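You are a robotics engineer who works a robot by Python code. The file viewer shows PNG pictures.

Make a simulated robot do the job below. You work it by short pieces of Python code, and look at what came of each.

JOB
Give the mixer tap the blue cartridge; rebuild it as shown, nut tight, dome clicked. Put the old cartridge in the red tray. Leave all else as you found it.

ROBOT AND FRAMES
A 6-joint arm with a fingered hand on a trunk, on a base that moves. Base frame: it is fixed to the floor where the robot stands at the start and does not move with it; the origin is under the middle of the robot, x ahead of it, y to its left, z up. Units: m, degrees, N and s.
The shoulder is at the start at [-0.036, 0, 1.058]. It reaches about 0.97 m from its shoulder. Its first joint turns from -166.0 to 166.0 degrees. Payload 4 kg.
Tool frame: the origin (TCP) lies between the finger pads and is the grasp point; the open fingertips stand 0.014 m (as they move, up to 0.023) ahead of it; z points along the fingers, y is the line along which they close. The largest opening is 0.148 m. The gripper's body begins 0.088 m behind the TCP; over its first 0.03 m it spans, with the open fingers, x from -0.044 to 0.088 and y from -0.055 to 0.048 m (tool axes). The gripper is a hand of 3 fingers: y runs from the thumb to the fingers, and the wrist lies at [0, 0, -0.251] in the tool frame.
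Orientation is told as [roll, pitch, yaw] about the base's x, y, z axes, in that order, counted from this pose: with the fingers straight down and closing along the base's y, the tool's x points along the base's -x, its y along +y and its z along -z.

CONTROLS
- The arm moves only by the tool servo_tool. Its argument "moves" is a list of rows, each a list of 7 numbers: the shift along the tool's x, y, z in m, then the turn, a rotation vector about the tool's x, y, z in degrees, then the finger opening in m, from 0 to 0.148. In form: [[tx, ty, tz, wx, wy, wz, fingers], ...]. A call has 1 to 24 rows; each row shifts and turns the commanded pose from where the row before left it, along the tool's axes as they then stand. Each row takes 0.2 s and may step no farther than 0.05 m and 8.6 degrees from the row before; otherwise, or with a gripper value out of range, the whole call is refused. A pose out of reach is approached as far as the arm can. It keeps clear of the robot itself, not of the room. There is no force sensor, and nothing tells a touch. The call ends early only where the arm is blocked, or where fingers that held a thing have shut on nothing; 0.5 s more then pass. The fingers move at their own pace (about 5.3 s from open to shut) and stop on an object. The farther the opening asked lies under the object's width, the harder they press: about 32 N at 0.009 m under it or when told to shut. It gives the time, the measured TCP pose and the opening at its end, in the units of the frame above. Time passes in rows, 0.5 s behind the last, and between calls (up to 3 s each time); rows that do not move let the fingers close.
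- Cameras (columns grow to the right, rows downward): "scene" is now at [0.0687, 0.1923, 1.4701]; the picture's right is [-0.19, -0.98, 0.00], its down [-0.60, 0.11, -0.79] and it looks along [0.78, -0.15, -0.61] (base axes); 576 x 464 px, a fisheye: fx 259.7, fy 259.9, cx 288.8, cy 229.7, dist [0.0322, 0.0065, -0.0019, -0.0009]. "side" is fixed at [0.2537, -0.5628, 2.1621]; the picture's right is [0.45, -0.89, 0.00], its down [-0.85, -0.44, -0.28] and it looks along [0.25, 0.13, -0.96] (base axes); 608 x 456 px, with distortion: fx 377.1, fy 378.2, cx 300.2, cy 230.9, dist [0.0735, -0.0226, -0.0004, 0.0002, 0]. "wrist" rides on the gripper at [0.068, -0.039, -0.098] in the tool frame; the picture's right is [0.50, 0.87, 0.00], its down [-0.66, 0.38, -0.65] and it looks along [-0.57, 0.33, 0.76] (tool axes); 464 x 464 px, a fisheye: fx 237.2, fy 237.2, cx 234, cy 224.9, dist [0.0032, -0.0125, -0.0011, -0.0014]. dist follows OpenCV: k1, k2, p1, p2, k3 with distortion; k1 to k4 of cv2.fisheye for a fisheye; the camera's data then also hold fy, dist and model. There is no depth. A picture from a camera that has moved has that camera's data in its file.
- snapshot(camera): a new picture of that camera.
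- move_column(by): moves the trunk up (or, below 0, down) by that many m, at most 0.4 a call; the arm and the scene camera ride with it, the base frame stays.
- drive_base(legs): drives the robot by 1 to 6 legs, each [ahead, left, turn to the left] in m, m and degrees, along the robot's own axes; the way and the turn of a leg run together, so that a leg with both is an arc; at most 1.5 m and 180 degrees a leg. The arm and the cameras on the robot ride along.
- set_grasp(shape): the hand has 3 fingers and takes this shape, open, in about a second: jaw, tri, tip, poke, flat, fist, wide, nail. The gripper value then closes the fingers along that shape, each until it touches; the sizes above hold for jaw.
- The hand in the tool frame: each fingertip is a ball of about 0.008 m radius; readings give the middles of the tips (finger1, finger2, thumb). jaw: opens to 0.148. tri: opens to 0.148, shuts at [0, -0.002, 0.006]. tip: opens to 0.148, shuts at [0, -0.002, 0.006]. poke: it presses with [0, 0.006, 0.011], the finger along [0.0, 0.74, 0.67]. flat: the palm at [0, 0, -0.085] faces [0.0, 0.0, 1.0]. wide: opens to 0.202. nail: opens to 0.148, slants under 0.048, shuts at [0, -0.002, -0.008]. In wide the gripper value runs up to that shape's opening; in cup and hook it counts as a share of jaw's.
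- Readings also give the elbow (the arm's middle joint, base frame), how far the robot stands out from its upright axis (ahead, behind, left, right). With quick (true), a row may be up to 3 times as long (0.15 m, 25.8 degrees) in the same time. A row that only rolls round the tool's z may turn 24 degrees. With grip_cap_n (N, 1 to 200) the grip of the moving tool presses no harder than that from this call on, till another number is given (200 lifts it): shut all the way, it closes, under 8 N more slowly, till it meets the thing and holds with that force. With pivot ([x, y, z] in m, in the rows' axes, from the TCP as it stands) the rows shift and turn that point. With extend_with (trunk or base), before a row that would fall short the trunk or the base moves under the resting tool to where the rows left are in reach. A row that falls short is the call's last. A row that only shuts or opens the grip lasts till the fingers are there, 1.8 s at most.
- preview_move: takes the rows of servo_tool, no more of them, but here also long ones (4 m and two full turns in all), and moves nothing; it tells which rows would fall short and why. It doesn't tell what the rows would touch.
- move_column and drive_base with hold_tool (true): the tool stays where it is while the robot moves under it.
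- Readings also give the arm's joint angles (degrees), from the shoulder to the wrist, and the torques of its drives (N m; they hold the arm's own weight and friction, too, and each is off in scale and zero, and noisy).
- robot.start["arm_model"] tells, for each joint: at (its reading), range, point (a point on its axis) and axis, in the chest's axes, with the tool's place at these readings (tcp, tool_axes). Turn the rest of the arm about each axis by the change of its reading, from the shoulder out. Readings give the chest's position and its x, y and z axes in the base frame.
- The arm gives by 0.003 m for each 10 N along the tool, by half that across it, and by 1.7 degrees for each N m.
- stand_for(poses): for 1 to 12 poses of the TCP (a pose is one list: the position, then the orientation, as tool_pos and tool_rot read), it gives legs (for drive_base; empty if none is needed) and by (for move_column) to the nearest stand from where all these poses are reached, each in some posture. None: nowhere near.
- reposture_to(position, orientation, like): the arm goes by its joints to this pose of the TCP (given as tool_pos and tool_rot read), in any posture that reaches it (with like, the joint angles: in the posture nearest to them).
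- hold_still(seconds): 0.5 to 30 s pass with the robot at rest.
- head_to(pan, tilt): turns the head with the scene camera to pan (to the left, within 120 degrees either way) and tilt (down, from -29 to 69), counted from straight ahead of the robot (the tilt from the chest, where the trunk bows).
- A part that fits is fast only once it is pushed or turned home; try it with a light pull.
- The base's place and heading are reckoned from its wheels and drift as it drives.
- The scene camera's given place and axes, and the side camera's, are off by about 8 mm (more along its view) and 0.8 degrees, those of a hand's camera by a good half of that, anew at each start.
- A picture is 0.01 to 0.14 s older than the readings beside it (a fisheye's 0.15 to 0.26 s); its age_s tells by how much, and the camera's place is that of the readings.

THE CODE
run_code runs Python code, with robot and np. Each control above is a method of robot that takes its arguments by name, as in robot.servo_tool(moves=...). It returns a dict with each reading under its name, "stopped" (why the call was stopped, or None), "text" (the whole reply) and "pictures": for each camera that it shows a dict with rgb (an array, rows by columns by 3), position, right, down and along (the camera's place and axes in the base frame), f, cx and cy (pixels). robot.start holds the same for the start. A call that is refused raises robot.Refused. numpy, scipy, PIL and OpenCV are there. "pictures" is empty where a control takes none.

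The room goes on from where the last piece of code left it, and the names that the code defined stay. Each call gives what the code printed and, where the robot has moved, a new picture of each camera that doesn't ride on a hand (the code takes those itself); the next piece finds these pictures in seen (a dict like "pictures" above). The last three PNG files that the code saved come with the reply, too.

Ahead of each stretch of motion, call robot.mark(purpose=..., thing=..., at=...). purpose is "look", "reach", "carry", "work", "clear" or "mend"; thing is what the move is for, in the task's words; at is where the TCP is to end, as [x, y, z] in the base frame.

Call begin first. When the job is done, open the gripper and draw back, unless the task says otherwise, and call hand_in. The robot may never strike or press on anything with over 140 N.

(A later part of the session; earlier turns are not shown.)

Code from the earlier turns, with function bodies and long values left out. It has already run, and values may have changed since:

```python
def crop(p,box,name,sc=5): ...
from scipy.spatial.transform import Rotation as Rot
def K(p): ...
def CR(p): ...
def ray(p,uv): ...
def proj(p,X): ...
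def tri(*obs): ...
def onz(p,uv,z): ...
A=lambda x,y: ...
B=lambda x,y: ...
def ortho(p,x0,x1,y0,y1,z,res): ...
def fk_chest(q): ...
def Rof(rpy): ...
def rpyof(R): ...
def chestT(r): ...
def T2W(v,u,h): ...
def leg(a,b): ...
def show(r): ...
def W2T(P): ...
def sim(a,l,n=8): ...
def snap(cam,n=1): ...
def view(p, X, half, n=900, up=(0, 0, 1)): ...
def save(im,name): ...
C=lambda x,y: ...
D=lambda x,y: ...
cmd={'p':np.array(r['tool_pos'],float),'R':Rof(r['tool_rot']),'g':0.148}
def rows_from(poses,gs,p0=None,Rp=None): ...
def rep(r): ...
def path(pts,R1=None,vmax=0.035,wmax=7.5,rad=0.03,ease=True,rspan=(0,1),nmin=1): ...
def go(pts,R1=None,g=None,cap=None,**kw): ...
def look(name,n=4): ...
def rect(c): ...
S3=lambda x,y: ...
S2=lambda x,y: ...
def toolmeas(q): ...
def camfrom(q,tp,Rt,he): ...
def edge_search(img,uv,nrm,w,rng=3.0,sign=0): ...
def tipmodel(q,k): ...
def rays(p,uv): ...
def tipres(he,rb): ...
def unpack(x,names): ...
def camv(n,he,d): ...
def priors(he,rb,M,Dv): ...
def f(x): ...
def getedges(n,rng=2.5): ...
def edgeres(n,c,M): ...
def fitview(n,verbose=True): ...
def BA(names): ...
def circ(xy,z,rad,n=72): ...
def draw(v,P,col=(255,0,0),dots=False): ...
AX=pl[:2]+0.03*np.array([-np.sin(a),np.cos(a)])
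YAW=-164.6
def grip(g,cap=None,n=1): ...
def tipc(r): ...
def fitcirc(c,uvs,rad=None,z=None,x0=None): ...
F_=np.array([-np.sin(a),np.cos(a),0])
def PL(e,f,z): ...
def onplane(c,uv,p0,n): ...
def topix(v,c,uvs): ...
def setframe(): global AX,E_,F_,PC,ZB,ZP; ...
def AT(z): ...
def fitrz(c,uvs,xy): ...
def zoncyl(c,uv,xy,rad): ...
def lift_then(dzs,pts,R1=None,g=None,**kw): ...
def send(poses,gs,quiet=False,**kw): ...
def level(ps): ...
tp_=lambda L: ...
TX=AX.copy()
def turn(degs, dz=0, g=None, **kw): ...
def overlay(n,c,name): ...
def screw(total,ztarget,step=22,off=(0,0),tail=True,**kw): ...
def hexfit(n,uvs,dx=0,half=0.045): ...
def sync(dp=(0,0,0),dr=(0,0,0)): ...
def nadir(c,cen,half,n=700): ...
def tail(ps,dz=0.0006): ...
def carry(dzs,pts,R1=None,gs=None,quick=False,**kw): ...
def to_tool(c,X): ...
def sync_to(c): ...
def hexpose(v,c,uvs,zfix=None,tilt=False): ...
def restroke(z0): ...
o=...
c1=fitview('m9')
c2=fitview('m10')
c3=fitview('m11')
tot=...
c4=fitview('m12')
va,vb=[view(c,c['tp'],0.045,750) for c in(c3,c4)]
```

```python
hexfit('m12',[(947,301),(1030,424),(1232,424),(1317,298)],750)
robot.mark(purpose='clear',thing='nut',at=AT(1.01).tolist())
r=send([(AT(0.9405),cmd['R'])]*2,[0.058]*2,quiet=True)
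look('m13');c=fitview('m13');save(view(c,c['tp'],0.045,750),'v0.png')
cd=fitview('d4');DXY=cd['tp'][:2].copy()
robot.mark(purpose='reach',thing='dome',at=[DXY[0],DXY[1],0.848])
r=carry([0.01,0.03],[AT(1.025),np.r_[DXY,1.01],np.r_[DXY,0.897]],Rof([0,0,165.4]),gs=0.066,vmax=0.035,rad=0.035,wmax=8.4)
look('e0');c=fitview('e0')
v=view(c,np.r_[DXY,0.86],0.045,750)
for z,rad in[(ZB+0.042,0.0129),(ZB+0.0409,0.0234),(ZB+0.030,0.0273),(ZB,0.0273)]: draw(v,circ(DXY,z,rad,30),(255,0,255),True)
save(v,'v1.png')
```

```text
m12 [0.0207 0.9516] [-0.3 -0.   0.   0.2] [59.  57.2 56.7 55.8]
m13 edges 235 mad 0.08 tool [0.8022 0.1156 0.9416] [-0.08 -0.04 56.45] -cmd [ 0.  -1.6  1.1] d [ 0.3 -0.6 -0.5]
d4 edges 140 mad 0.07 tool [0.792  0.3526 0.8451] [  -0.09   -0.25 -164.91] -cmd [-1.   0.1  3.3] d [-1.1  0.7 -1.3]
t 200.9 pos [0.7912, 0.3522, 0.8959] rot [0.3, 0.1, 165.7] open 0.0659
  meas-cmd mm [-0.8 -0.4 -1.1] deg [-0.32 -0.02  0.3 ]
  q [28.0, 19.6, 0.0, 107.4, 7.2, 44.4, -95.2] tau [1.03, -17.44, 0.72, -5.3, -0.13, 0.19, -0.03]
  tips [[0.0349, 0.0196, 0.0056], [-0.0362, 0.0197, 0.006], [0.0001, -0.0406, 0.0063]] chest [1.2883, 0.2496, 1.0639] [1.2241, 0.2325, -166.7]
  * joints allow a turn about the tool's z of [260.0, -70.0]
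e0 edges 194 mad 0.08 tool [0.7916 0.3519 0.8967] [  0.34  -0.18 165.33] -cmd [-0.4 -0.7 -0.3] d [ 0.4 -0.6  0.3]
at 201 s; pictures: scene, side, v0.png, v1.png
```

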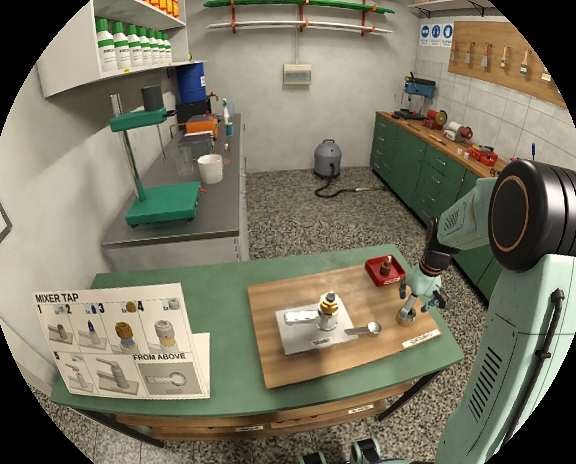

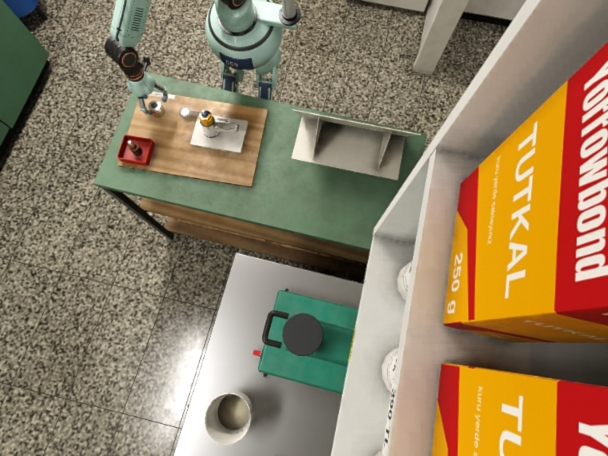

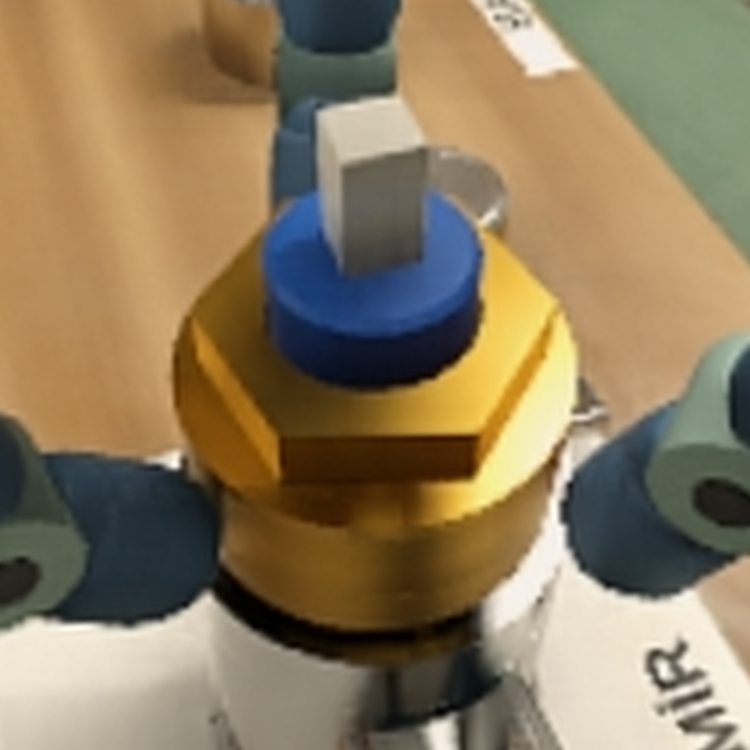

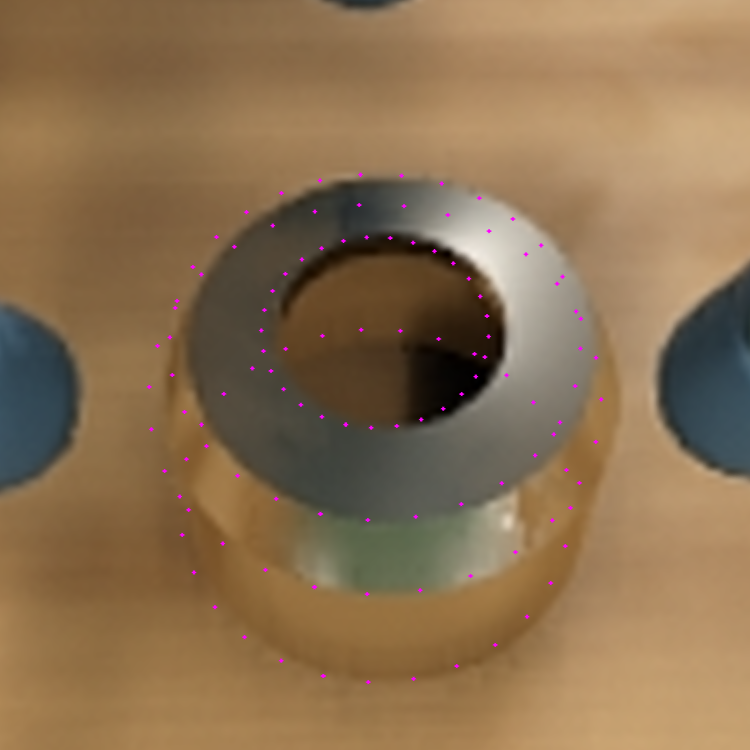

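```python
hexfit('m13',[(190,312),(279,437),(479,435),(559,305)])
x=fitcirc(v,[(279,335),(507,333),(393,232),(393,428),(312,263),(474,263),(312,398),(474,398)],z=ZB+0.042,x0=[.79,.354,.013]);print(x)
x2=fitcirc(v,[(186,345),(598,345),(392,176),(392,519),(245,467),(538,467)],z=ZB+0.0409,x0=[.79,.354,.023]);print(x2)
DXY=(x[0][:2]+x2[0][:2])/2
sync((-0.5,-0.6,-0.7),(-0.3,0.15,0.2))
r=go([np.r_[DXY,0.88],np.r_[DXY,0.8505]],Rof([0,0,165.4]),g=0.062,vmax=0.016,rad=0.01)
r=grip(0.040);print(tipc(r))
look('e1');c0=fitview('e1')
robot.mark(purpose='carry',thing='dome, onto the tap',at=AT(0.939).tolist())
r=carry([0.005,0.017,0.035],[np.r_[DXY,0.99],np.r_[DXY*.5+TX*.5,1.035],AT(1.03),AT(1.004)],Rof([0,0,YAW]),vmax=0.035,rad=0.035,wmax=8.4)
look('e2');c=fitview('e2')
va,vb=[view(x,x['tp']+x['Rt']@[0,0,0.0],0.04,750,up=-x['Rt'][:,2]) for x in(c0,c)]
save(np.hstack([va['rgb'],vb['rgb']]),'v1.png')
```

```text
m13 [0.021  0.9519] [-0.2 -0.2  0.2  0.2] [57.9 57.5 56.4 55.8]
(array([0.7913, 0.3545, 0.013 ]), np.float64(0.28))
(array([0.7917, 0.3545, 0.0233]), np.float64(0.21))
t 201.9 pos [0.7909, 0.3551, 0.8508] rot [-0.2, 0.1, 165.1] open 0.0619
  meas-cmd mm [-0.6  0.6  0.3] deg [ 0.17 -0.15 -0.3 ]
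  q [27.5, 24.4, 0.0, 108.6, 7.3, 38.4, -94.7] tau [1.61, -17.71, 0.68, -4.83, -0.08, 0.05, -0.06]
  tips [[0.0339, 0.0187, 0.0056], [-0.0341, 0.0202, 0.0056], [-0.0005, -0.04, 0.0062]] chest [1.2882, 0.2496, 1.0639] [1.224, 0.2325, -166.7]
  * joints allow a turn about the tool's z of [260.0, -70.0]
t 203.0 pos [0.7909, 0.355, 0.8511] rot [-0.2, 0.0, 165.1] open 0.0499
  meas-cmd mm [-0.6  0.5  0.6] deg [ 0.19 -0.05 -0.3 ]
  q [27.5, 24.3, 0.0, 108.6, 7.3, 38.4, -94.7] tau [1.74, -17.71, 0.61, -5.48, -0.12, 0.14, -0.02]
  tips [[0.0272, 0.016, 0.0054], [-0.0268, 0.0167, 0.0051], [0.0006, -0.0303, 0.0051]] chest [1.2883, 0.2495, 1.0639] [1.224, 0.2325, -166.7]
  * joints allow a turn about the tool's z of [260.0, -70.0]
(array([-0. ,  0.8]), np.float64(31.1))
e1 edges 189 mad 0.07 tool [0.7913 0.3539 0.8497] [ -0.18  -0.03 165.04] -cmd [-0.2 -0.6 -0.8] d [-0.5 -1.2 -1.3]
t 206.7 pos [0.8014, 0.1168, 1.0043] rot [-0.1, 0.0, -165.1] open 0.0499
  meas-cmd mm [-0.8 -0.4  0.3] deg [ 0.1   0.03 -0.5 ]
  q [-2.3, 8.8, 0.0, 102.1, -0.5, 59.0, -89.2] tau [0.82, -15.29, 0.89, -6.06, -0.07, 0.08, -0.03]
  tips [[0.0273, 0.0157, 0.0045], [-0.0278, 0.0165, 0.0049], [0.0006, -0.0303, 0.0051]] chest [1.2883, 0.2495, 1.0639] [1.224, 0.2325, -166.7]
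  * joints allow a turn about the tool's z of [260.0, -80.0]
e2 edges 216 mad 0.08 tool [0.8017 0.1172 1.0039] [  -0.07   -0.05 -164.97] -cmd [-0.5 -0.1 -0.1] d [-0.   0.8 -0.5]
at 207 s; pictures: scene, side, v1.png
```

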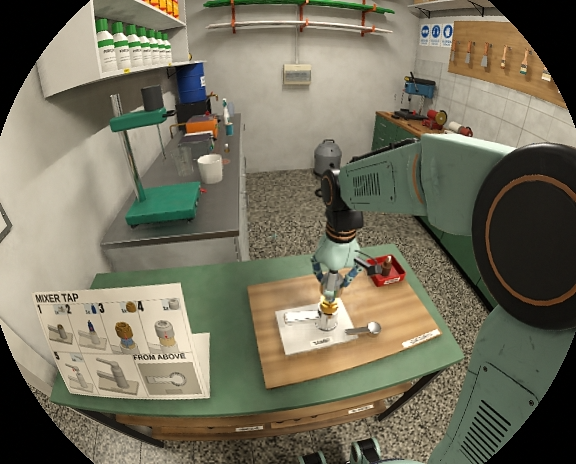

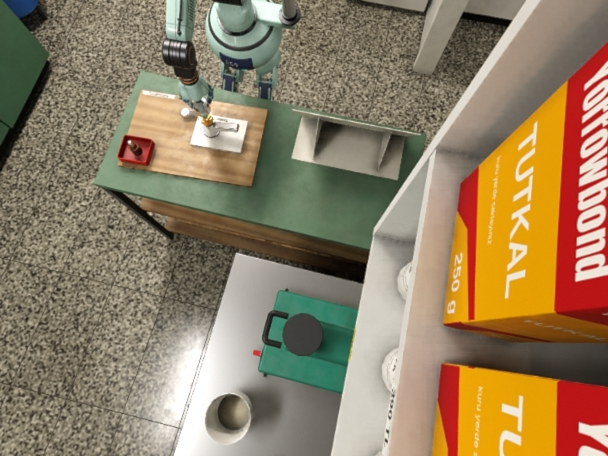

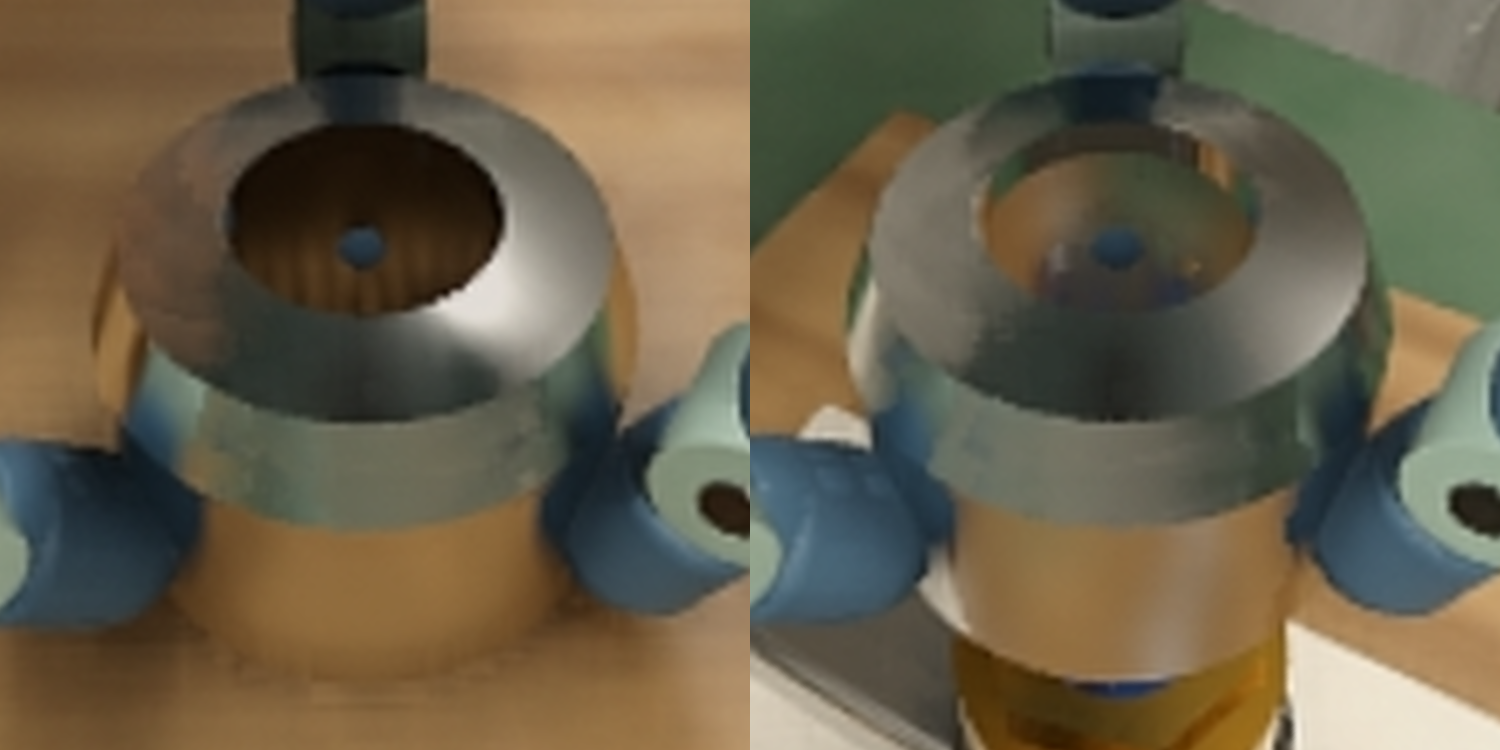

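```python
zt=c['tp'][2]-0.0215
x=fitcirc(vb,[(228,218),(510,216),(368,120),(368,315)],z=zt+0.042,x0=[.8,.117,.013]);x2=fitcirc(vb,[(119,245),(619,240),(368,423),(190,367),(548,364)],z=zt+0.0409,x0=[.8,.117,.023]);print(x,x2)
off=to_tool(c,np.r_[(x[0][:2]+x2[0][:2])/2,zt+0.041])[:2];print(off,tipc(r))
sync_to(c);Rg=Rof([0,0,YAW]);dxy=-Rg@np.r_[off,0]
ps=[(AT(z)+dxy,Rg) for z in(0.998,0.988,0.978,0.971,0.967,0.963,0.958,0.952,0.947,0.9445,0.944)]
r=send(ps,[0.040]*len(ps))
look('e3');c=fitview('e3');cd1=fitview('d1',False)
va,vb=[view(x,np.r_[AX,0.945],0.045,750) for x in(cd1,c)]
save(np.hstack([va['rgb'],vb['rgb']]),'v1.png')
```

```text
(array([0.7996, 0.1144, 0.0135]), np.float64(0.0)) (array([0.8001, 0.1148, 0.0238]), np.float64(0.24))
[-0.00248165  0.00199926] (array([-0.5,  1.1]), np.float64(31.4))
t 209.1 pos [0.8033, 0.117, 0.9452] rot [0.0, -0.1, -164.5] open 0.0501
  meas-cmd mm [-0.8 -2.8  1.2] deg [-0.03  0.1   0.1 ]
  q [-2.1, 12.8, 0.0, 107.0, -0.5, 50.0, -89.9] tau [-0.49, -14.65, 0.89, -4.54, -0.08, 0.75, -0.01]
  tips [[0.0273, 0.0157, 0.0045], [-0.0278, 0.0165, 0.0049], [0.0006, -0.0303, 0.0051]] chest [1.2881, 0.2495, 1.0639] [1.224, 0.2325, -166.7]
  * joints allow a turn about the tool's z of [260.0, -80.0]
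e3 edges 229 mad 0.08 tool [0.8031 0.1184 0.9454] [   0.06   -0.2  -164.44] -cmd [-0.9 -1.5  1.4] d [-0.4  0.7  0.4]
at 209 s; pictures: scene, side, v1.png
```

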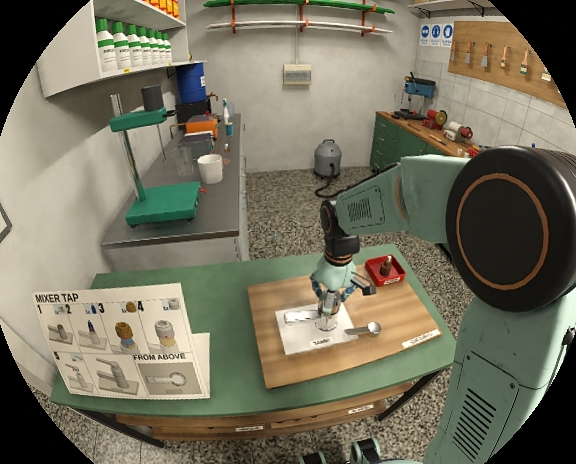

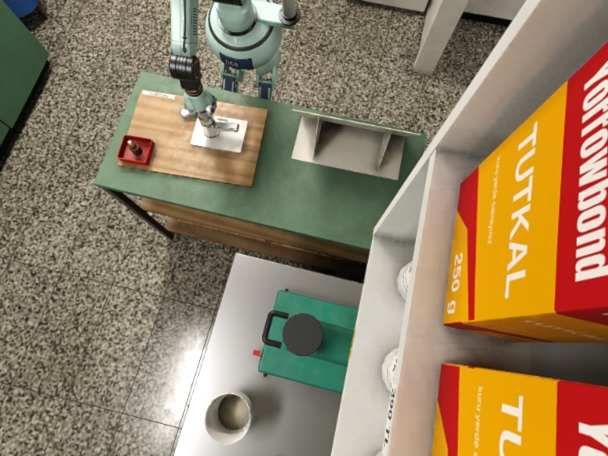

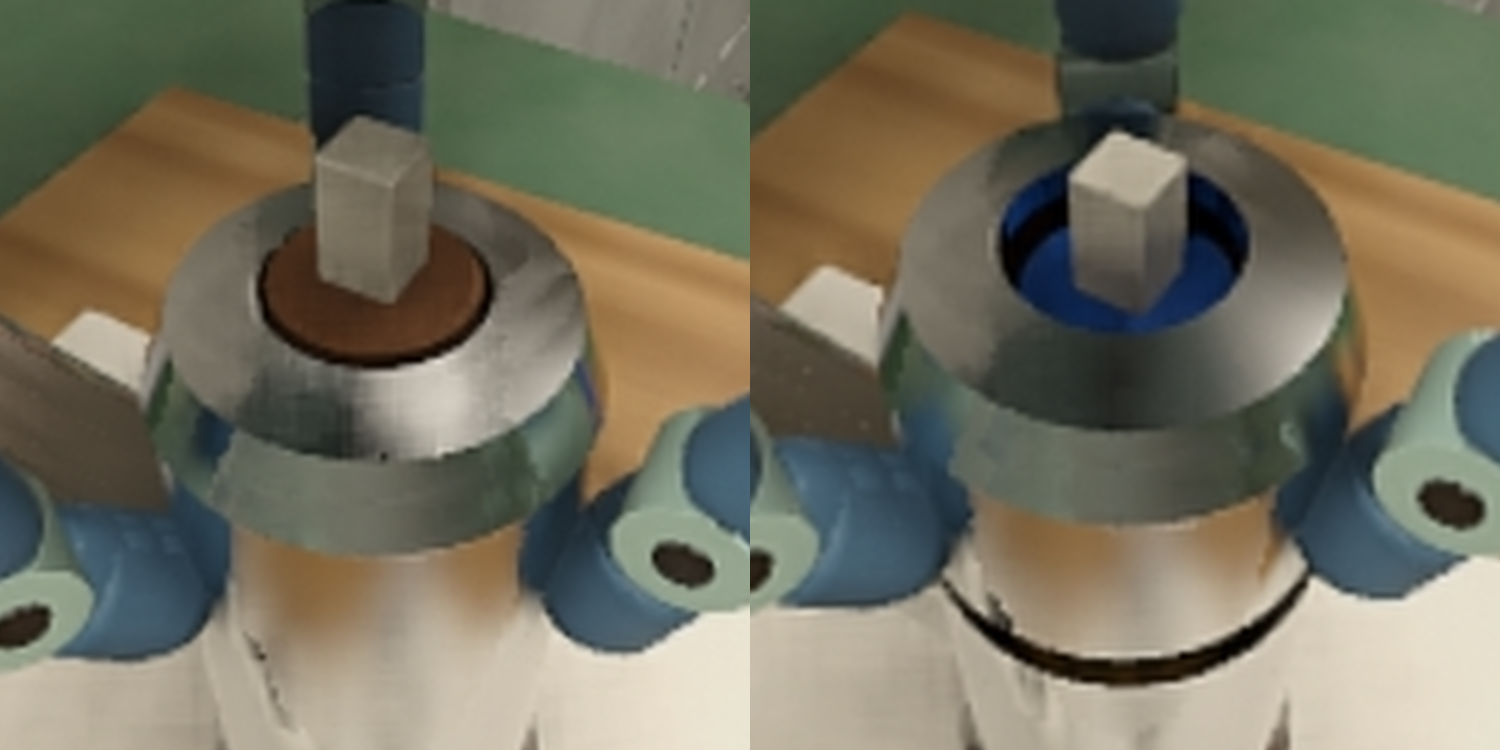

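```python
robot.mark(purpose='work',thing='dome: press it till it clicks',at=AT(0.937).tolist())
dxy=np.array([0.0010,0.0013,0])
ps=[(AT(z)+dxy,Rg) for z in(0.942,0.939,0.936,0.9335,0.9315,0.931)]
r=send(ps,[0.040]*len(ps))
look('e4');c=fitview('e4')
def domeview(x):
    v=view(x,np.r_[AX,0.945],0.045,750)
    for z,rad in[(0.9592,0.0129),(0.9581,0.0234),(0.9473,0.0273),(0.9178,0.0273)]: draw(v,circ(AX,z,rad,24),(255,0,255),True)
    return v['rgb']
save(np.hstack([domeview(cd1),domeview(c)]),'v1.png')
```

```text
t 210.3 pos [0.8032, 0.1174, 0.9373] rot [-0.1, -0.2, -164.5] open 0.0502
  meas-cmd mm [ 0.  -1.1  6.3] deg [0.04 0.22 0.1 ]
  q [-2.2, 13.7, 0.0, 107.3, -0.7, 48.7, -89.7] tau [0.07, -9.61, 0.6, -1.93, -0.04, 0.58, 0.01]
  tips [[0.0273, 0.0157, 0.0045], [-0.0278, 0.0165, 0.0049], [0.0006, -0.0303, 0.0051]] chest [1.2888, 0.2497, 1.064] [1.224, 0.2326, -166.7]
  * joints allow a turn about the tool's z of [260.0, -80.0]
e4 edges 228 mad 0.08 tool [0.8025 0.1184 0.9361] [  -0.06   -0.12 -164.42] -cmd [-0.7 -0.1  5.1] d [-0.8  0.9 -0.9]
at 210 s; pictures: scene, side, v1.png
```

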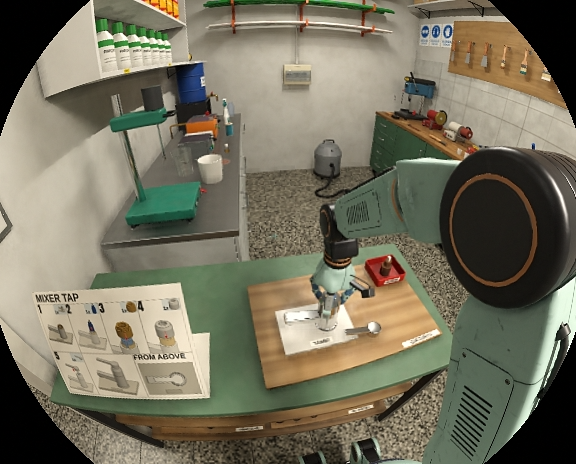

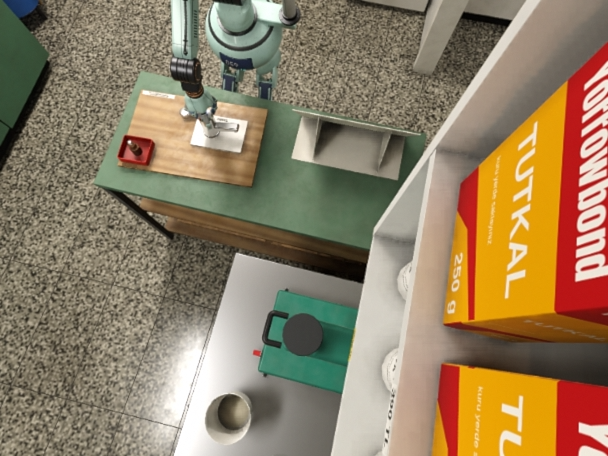

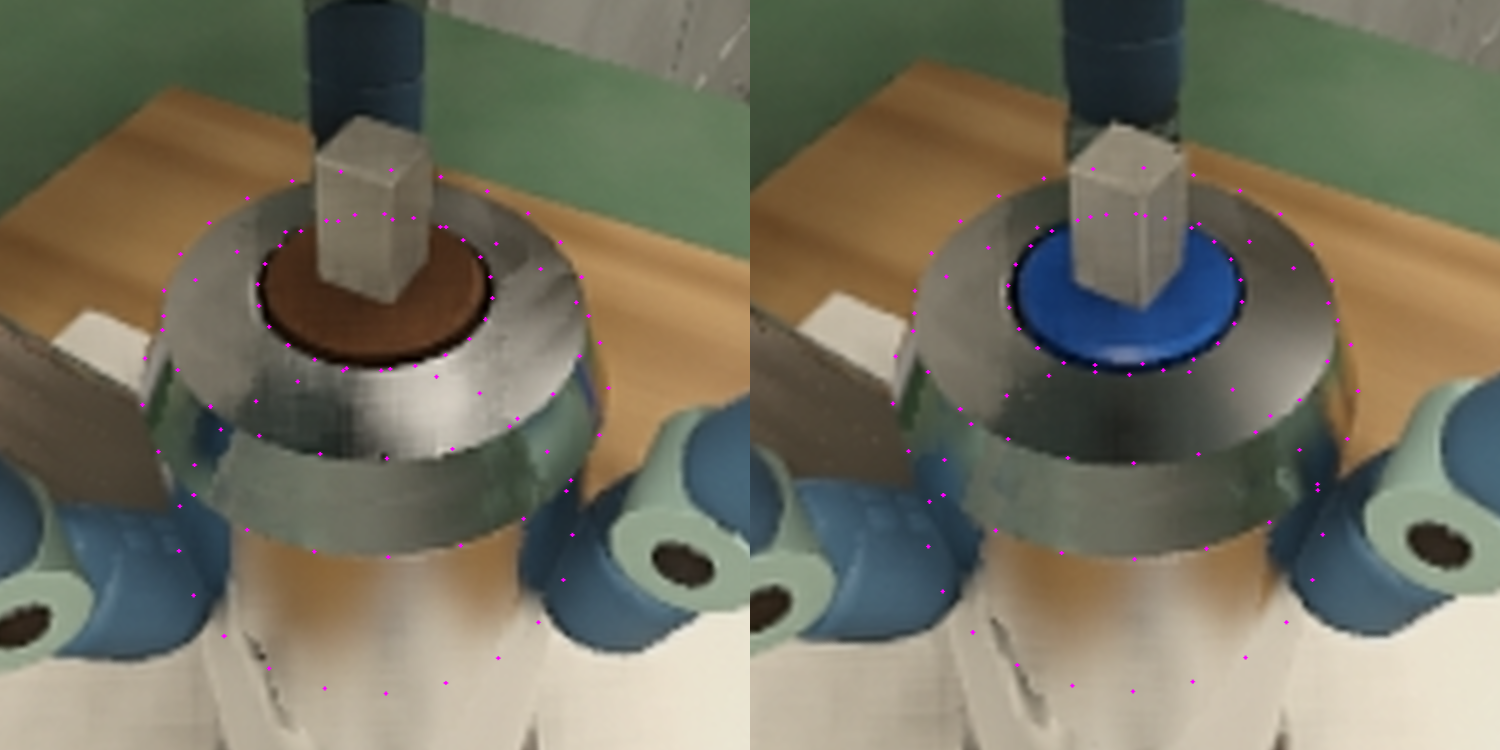

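```python
ps=[(AT(z)+dxy,Rg) for z in(0.935,0.937,0.9377,0.9379)]
r=send(ps,[0.040]*len(ps))
look('e5');c5=fitview('e5')
save(np.hstack([domeview(c),domeview(c5)]),'v1.png')
```

```text
t 211.4 pos [0.8026, 0.1179, 0.9389] rot [-0.1, 0.0, -164.4] open 0.0497
  meas-cmd mm [-0.6 -0.6  1. ] deg [0.1  0.03 0.2 ]
  q [-2.1, 13.6, 0.0, 107.2, -0.6, 49.1, -89.9] tau [1.46, -16.05, 0.67, -6.0, -0.33, 0.56, -0.03]
  tips [[0.0273, 0.0157, 0.0045], [-0.0278, 0.0165, 0.0049], [0.0006, -0.0303, 0.0051]] chest [1.2882, 0.2492, 1.0639] [1.2241, 0.2325, -166.7]
  * joints allow a turn about the tool's z of [260.0, -80.0]
e5 edges 228 mad 0.07 tool [0.8026 0.1184 0.9366] [  -0.09   -0.02 -164.35] -cmd [-0.6 -0.1 -1.3] d [-0.3  0.3 -1.5]
at 211 s; pictures: scene, side, v1.png
```

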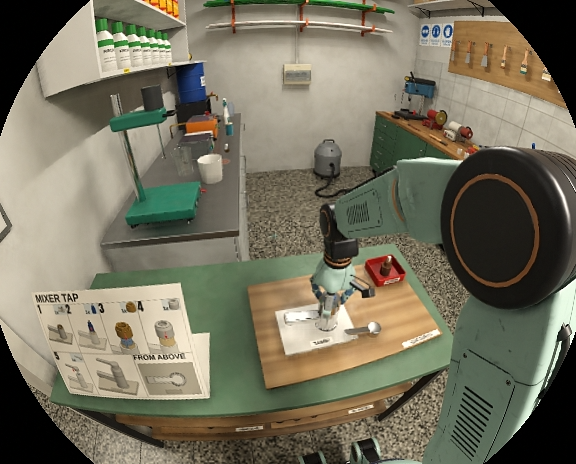

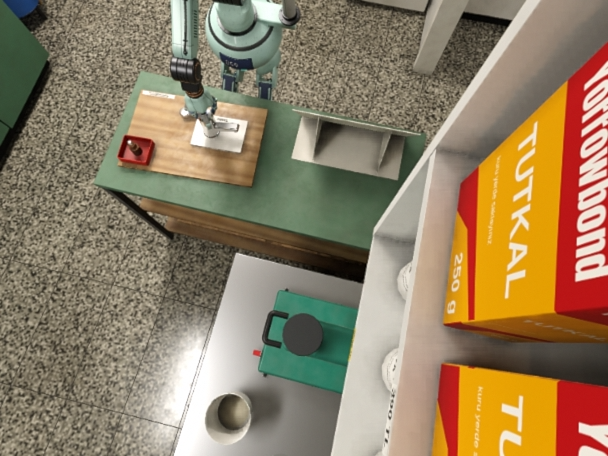

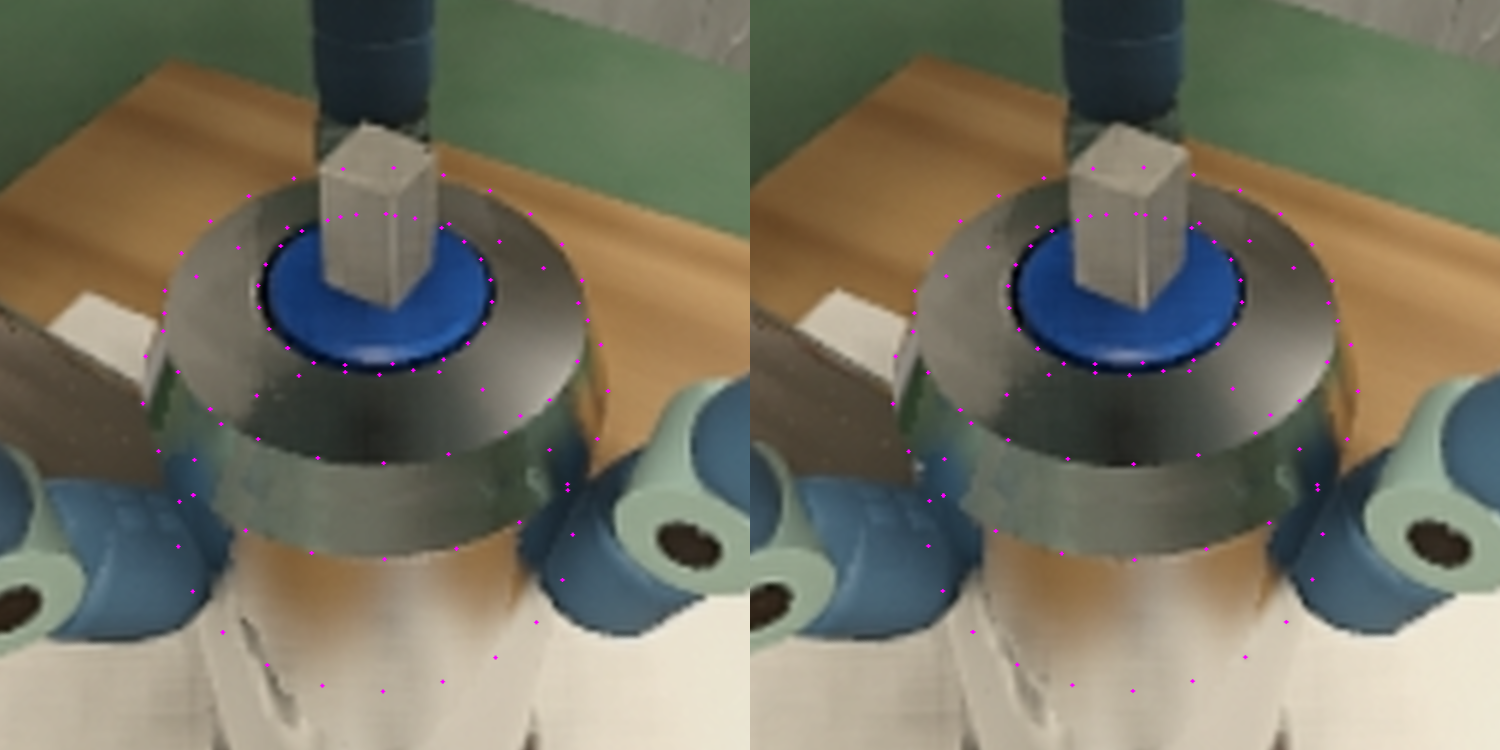

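```python
ps=[(AT(z)+dxy,Rg) for z in(0.9392,0.9399,0.940)]
r=send(ps,[0.040]*len(ps))
look('e6');c6=fitview('e6')
save(np.hstack([domeview(c5),domeview(c6)]),'v1.png')
```

```text
t 212.0 pos [0.8026, 0.1177, 0.9393] rot [-0.1, 0.1, -164.4] open 0.0497
  meas-cmd mm [-0.6 -0.8 -0.7] deg [ 0.12 -0.07  0.2 ]
  q [-2.2, 13.6, 0.0, 107.2, -0.6, 49.2, -89.8] tau [0.22, -18.92, 0.58, -7.1, -0.07, 0.26, 0.03]
  tips [[0.0273, 0.0157, 0.0045], [-0.0278, 0.0165, 0.0049], [0.0006, -0.0303, 0.0051]] chest [1.2879, 0.2494, 1.0639] [1.2241, 0.2326, -166.7]
  * joints allow a turn about the tool's z of [260.0, -80.0]
e6 edges 229 mad 0.07 tool [0.8027 0.1184 0.9368] [  -0.08    0.   -164.33] -cmd [-0.5 -0.2 -3.2] d [-0.4  0.5 -1.6]
at 212 s; pictures: scene, side, v1.png
```

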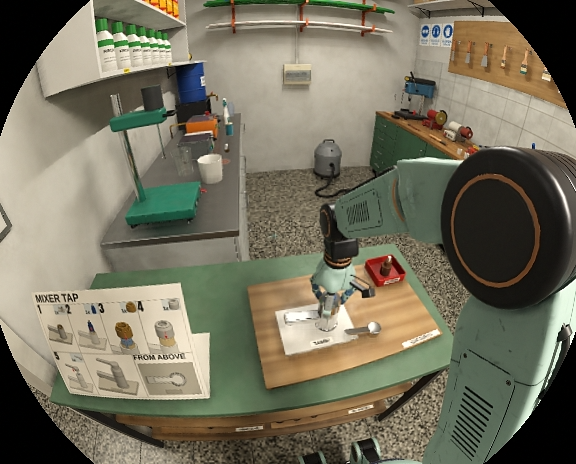

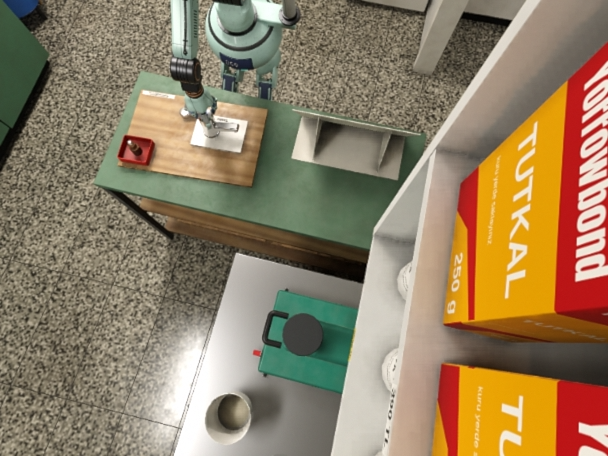

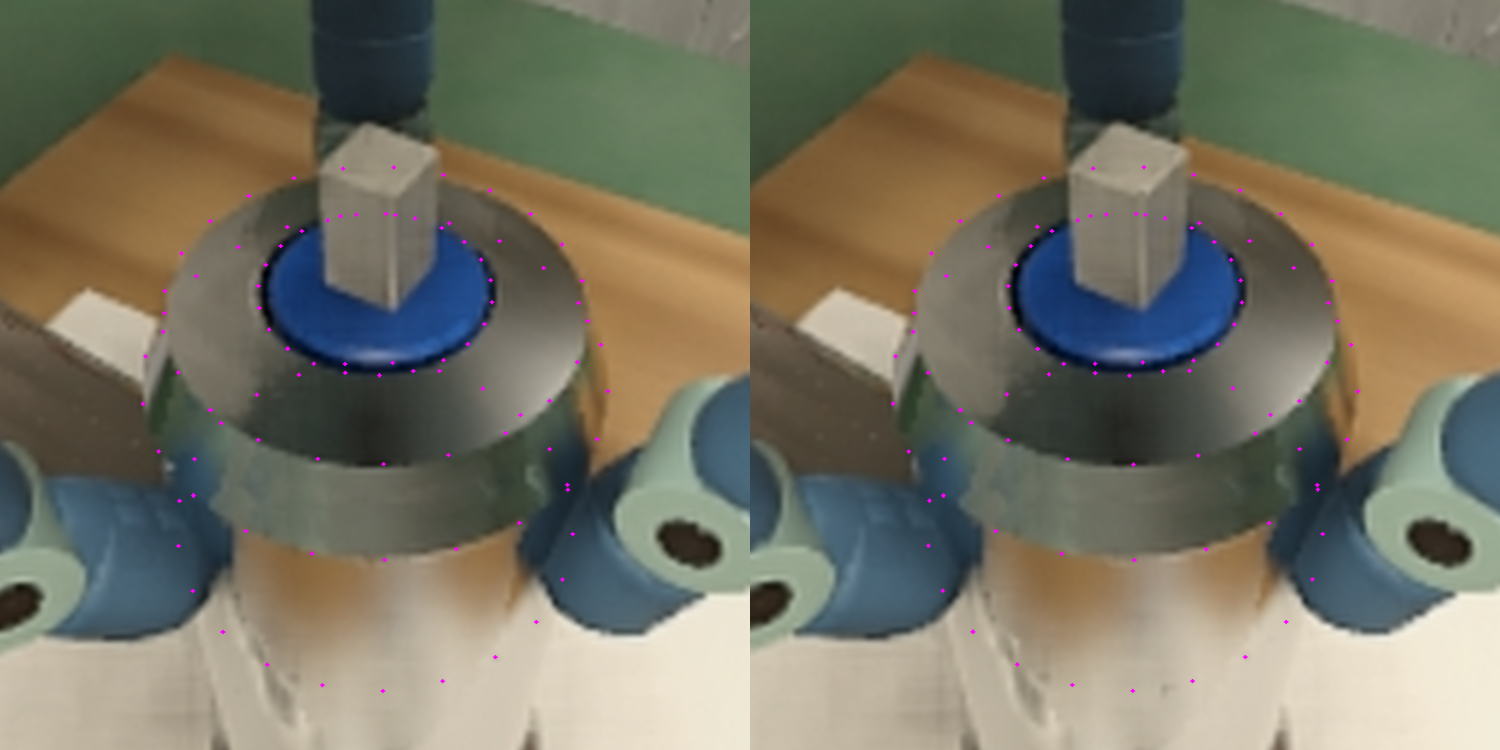

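```python
def stemfit(v,uvs):
    P=np.array([onz(v,u,0.9765) for u in uvs]);cen=P.mean(0);d=P-cen
    ang=np.degrees(np.angle(np.sum(np.exp(4j*np.arctan2(d[:,1],d[:,0])))))/4+45
    print('stem',cen.round(4),round(ang%90,1),np.linalg.norm(d,axis=1).round(4))
stemfit(view(c6,np.r_[AX,0.945],0.045,750),[(368,122),(439,150),(393,195),(320,168)])
cm=fitview('m13',False);stemfit(view(cm,cm['tp'],0.045,750),[(317,107),(399,96),(427,147),(340,165)])
robot.mark(purpose='clear',thing='dome',at=AT(1.01).tolist())
r=send([(AT(0.938)+dxy*0.5,Rg)]*2,[0.064]*2,quiet=True)
cl=fitview('l4');LXY=cl['tp'][:2]+[0.0012,0.0]
robot.mark(purpose='reach',thing='lever',at=[LXY[0],LXY[1],0.847])
sync((-0.3,-0.3,0),(0,0,0.2))
r=carry([0.008,0.024,0.045],[AT(1.025),np.r_[LXY,1.0],np.r_[LXY,0.882]],Rof([0,0,YAW]),gs=0.054,vmax=0.035,rad=0.03)
look('f0');c=fitview('f0')
v=view(c,np.r_[LXY,0.85]-0.025*F_,0.075,1100)
for z,rad in[(ZB+0.021,0.0205),(ZB,0.0205)]: draw(v,circ(LXY,z,rad,30),(255,0,255),True)
save(v,'v1.png')
co0=fitview('o0',False);cn17=fitview('n17',False)
cen=np.r_[LXY,0.853]-0.035*F_
save(np.hstack([nadir(x,cen,0.065,700) for x in(co0,cn17)]),'v2.png')
```

```text
stem [0.8016 0.1175 0.9765] 12.7 [0.0062 0.006  0.0059 0.006 ]
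stem [0.802  0.118  0.9765] 11.3 [0.0062 0.0058 0.0061 0.0062]
l4 edges 135 mad 0.06 tool [0.8251 0.248  0.8465] [  -0.04   -0.12 -164.87] -cmd [-0.1  0.8 -0.7] d [-1.1 -0.2 -1.4]
t 216.0 pos [0.827, 0.2493, 0.8826] rot [0.1, 0.1, -164.5] open 0.0534
  meas-cmd mm [0.7 1.3 0.6] deg [-0.07 -0.12  0.1 ]
  q [14.8, 14.6, 0.0, 117.9, 4.2, 37.8, -110.2] tau [0.93, -15.45, 0.14, -4.84, -0.07, 0.05, 0.03]
  tips [[0.0298, 0.0176, 0.0065], [-0.0301, 0.0176, 0.0064], [-0.0007, -0.0344, 0.0058]] chest [1.2883, 0.2495, 1.0639] [1.2241, 0.2325, -166.7]
  * joints allow a turn about the tool's z of [280.0, -60.0]
f0 edges 221 mad 0.08 tool [0.8275 0.2488 0.8838] [   0.06    0.02 -164.51] -cmd [1.2 0.8 1.8] d [ 0.  -0.2  1.1]
at 216 s; pictures: scene, side, v1.png, v2.png
```

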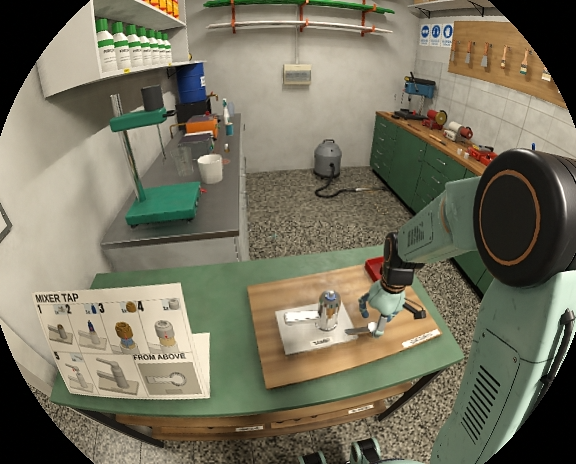

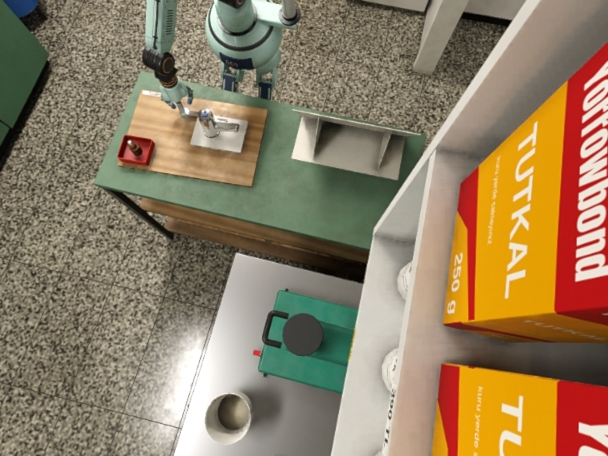

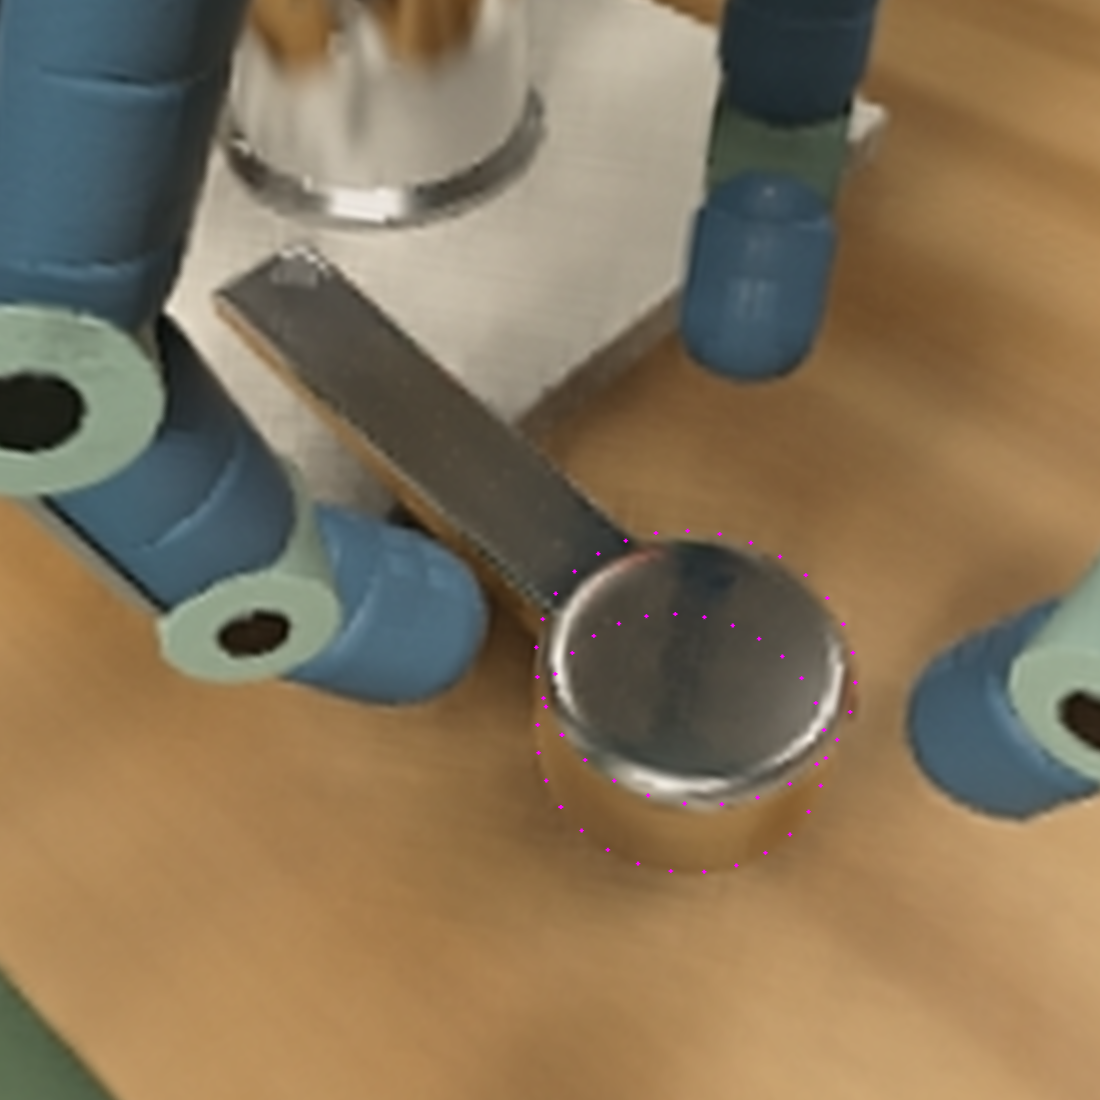

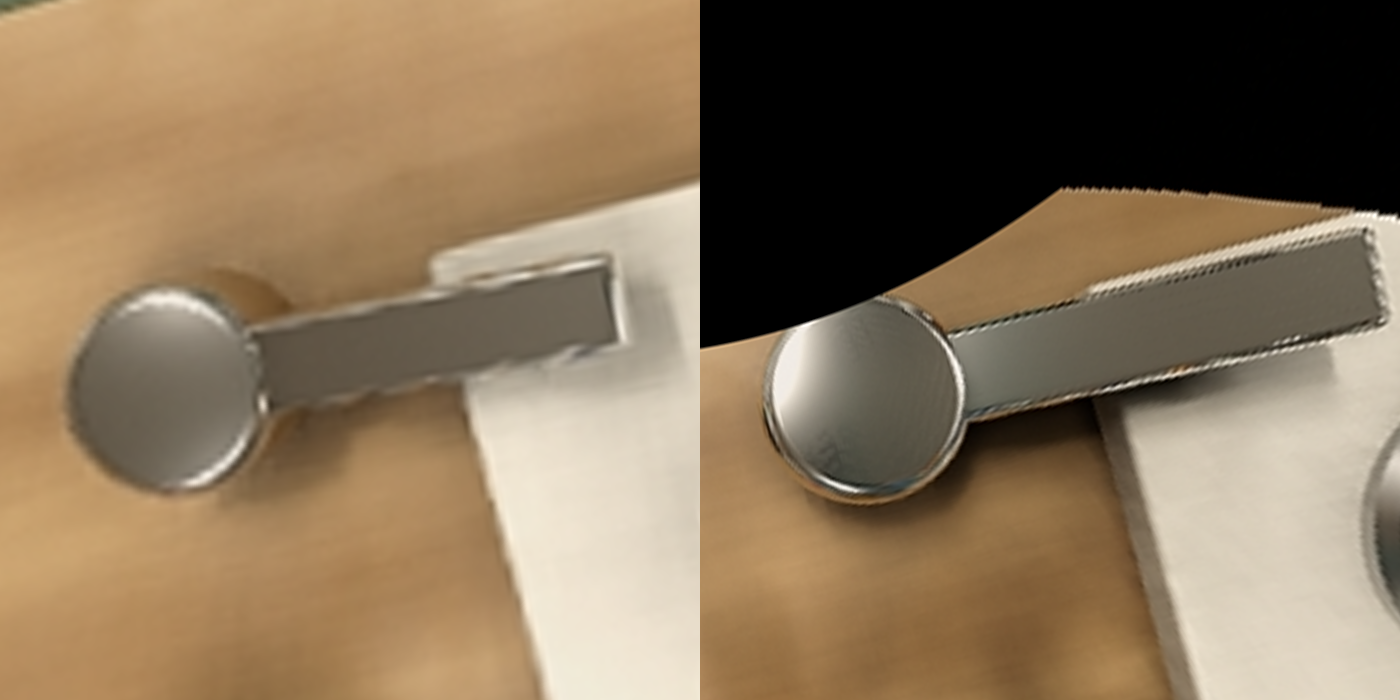

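```python
def nadpix(c,cen,half,n,uv):
    res=2*half/n;return proj(c,[[cen[0]+half-uv[1]*res,cen[1]+half-uv[0]*res,cen[2]]])[0]
tipX,e=tri((co0,nadpix(co0,cen,0.065,700,(617,300))),(cn17,nadpix(cn17,cen,0.065,700,(680,277))),(v,(258,270)));print(tipX,e)
hubX,e=tri((co0,nadpix(co0,cen,0.065,700,(167,390))),(cn17,nadpix(cn17,cen,0.065,700,(165,394))),(v,(697,658)));print(hubX,e)
d=tipX-hubX;levyaw=np.degrees(np.arctan2(d[1],d[0]))+90;print(levyaw,d)
LXY=(LXY+hubX[:2])/2
sync((1.0,0.9,0.3),(0,0,0.1))
r=go([np.r_[LXY,0.868],np.r_[LXY,0.8475]],Rof([0,0,levyaw-180]),g=0.05,vmax=0.013,rad=0.008)
r=grip(0.026);print(tipc(r))
look('f1');c0=fitview('f1')
SX=np.array([0.8019,0.1176])
robot.mark(purpose='carry',thing='lever, onto the stem',at=[SX[0],SX[1],0.98])
r=carry([0.005,0.017,0.035],[np.r_[LXY,1.0],np.r_[LXY*.6+SX*.4,1.04],np.r_[SX,1.03],np.r_[SX,1.002]],Rof([0,0,-167.8]),vmax=0.03,rad=0.025)
look('f2');c=fitview('f2')
va,vb=[view(x,x['tp']+x['Rt']@[0,0.02,0.0],0.06,900,up=-x['Rt'][:,2]) for x in(c0,c)]
save(np.hstack([va['rgb'],vb['rgb']]),'v1.png')
```

```text
[0.846  0.1634 0.8624] [0.0004 0.0011 0.0009]
[0.8275 0.2489 0.8515] [0.0003 0.0005 0.0006]
12.209119758496215 [ 0.0185 -0.0855  0.0109]
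t 217.0 pos [0.8255, 0.2503, 0.8485] rot [0.1, 0.1, -167.8] open 0.0498
  meas-cmd mm [-1.4  1.9  1. ] deg [-0.08 -0.12 -0.01]
  q [14.6, 18.9, 0.0, 118.5, 4.7, 33.1, -107.4] tau [0.8, -15.79, 0.57, -4.72, 0.01, 0.02, -0.07]
  tips [[0.0279, 0.0172, 0.006], [-0.0283, 0.0162, 0.0063], [0.0005, -0.0329, 0.0064]] chest [1.2881, 0.2495, 1.0639] [1.224, 0.2325, -166.7]
  * joints allow a turn about the tool's z of [280.0, -60.0]
t 218.3 pos [0.8257, 0.2504, 0.8483] rot [0.0, 0.1, -167.7] open 0.0397
  meas-cmd mm [-1.2  2.   0.8] deg [ 0.02 -0.1   0.09]
  q [14.6, 18.9, 0.0, 118.6, 4.7, 33.0, -107.3] tau [1.0, -16.53, 0.77, -4.69, -0.08, 0.13, 0.0]
  tips [[0.022, 0.0138, 0.005], [-0.0199, 0.0107, 0.0048], [0.001, -0.0253, 0.0042]] chest [1.2883, 0.2495, 1.0639] [1.224, 0.2325, -166.7]
  * joints allow a turn about the tool's z of [280.0, -60.0]
(array([ 2. , -0.7]), np.float64(24.7))
f1 edges 161 mad 0.07 tool [0.8263 0.249  0.8468] [   0.03    0.04 -167.78] -cmd [-0.6  0.6 -0.7] d [-0.1 -0.4 -2. ]
t 221.8 pos [0.801, 0.1174, 1.0012] rot [0.0, 0.1, -167.7] open 0.0401
  meas-cmd mm [-0.9 -0.2 -0.8] deg [ 0.02 -0.1   0.1 ]
  q [-2.2, 9.1, 0.0, 102.1, -0.4, 58.8, -86.6] tau [0.11, -15.67, 0.38, -6.7, -0.03, 0.14, 0.01]
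  tips [[0.0227, 0.0132, 0.005], [-0.019, 0.0123, 0.0033], [0.001, -0.0253, 0.0042]] chest [1.2883, 0.2495, 1.0639] [1.2241, 0.2326, -166.7]
  * joints allow a turn about the tool's z of [260.0, -80.0]
f2 edges 228 mad 0.08 tool [0.801  0.1178 1.0015] [  -0.03    0.14 -167.69] -cmd [-0.9  0.2 -0.5] d [-0.2  0.5  0. ]
at 222 s; pictures: scene, side, v1.png
```

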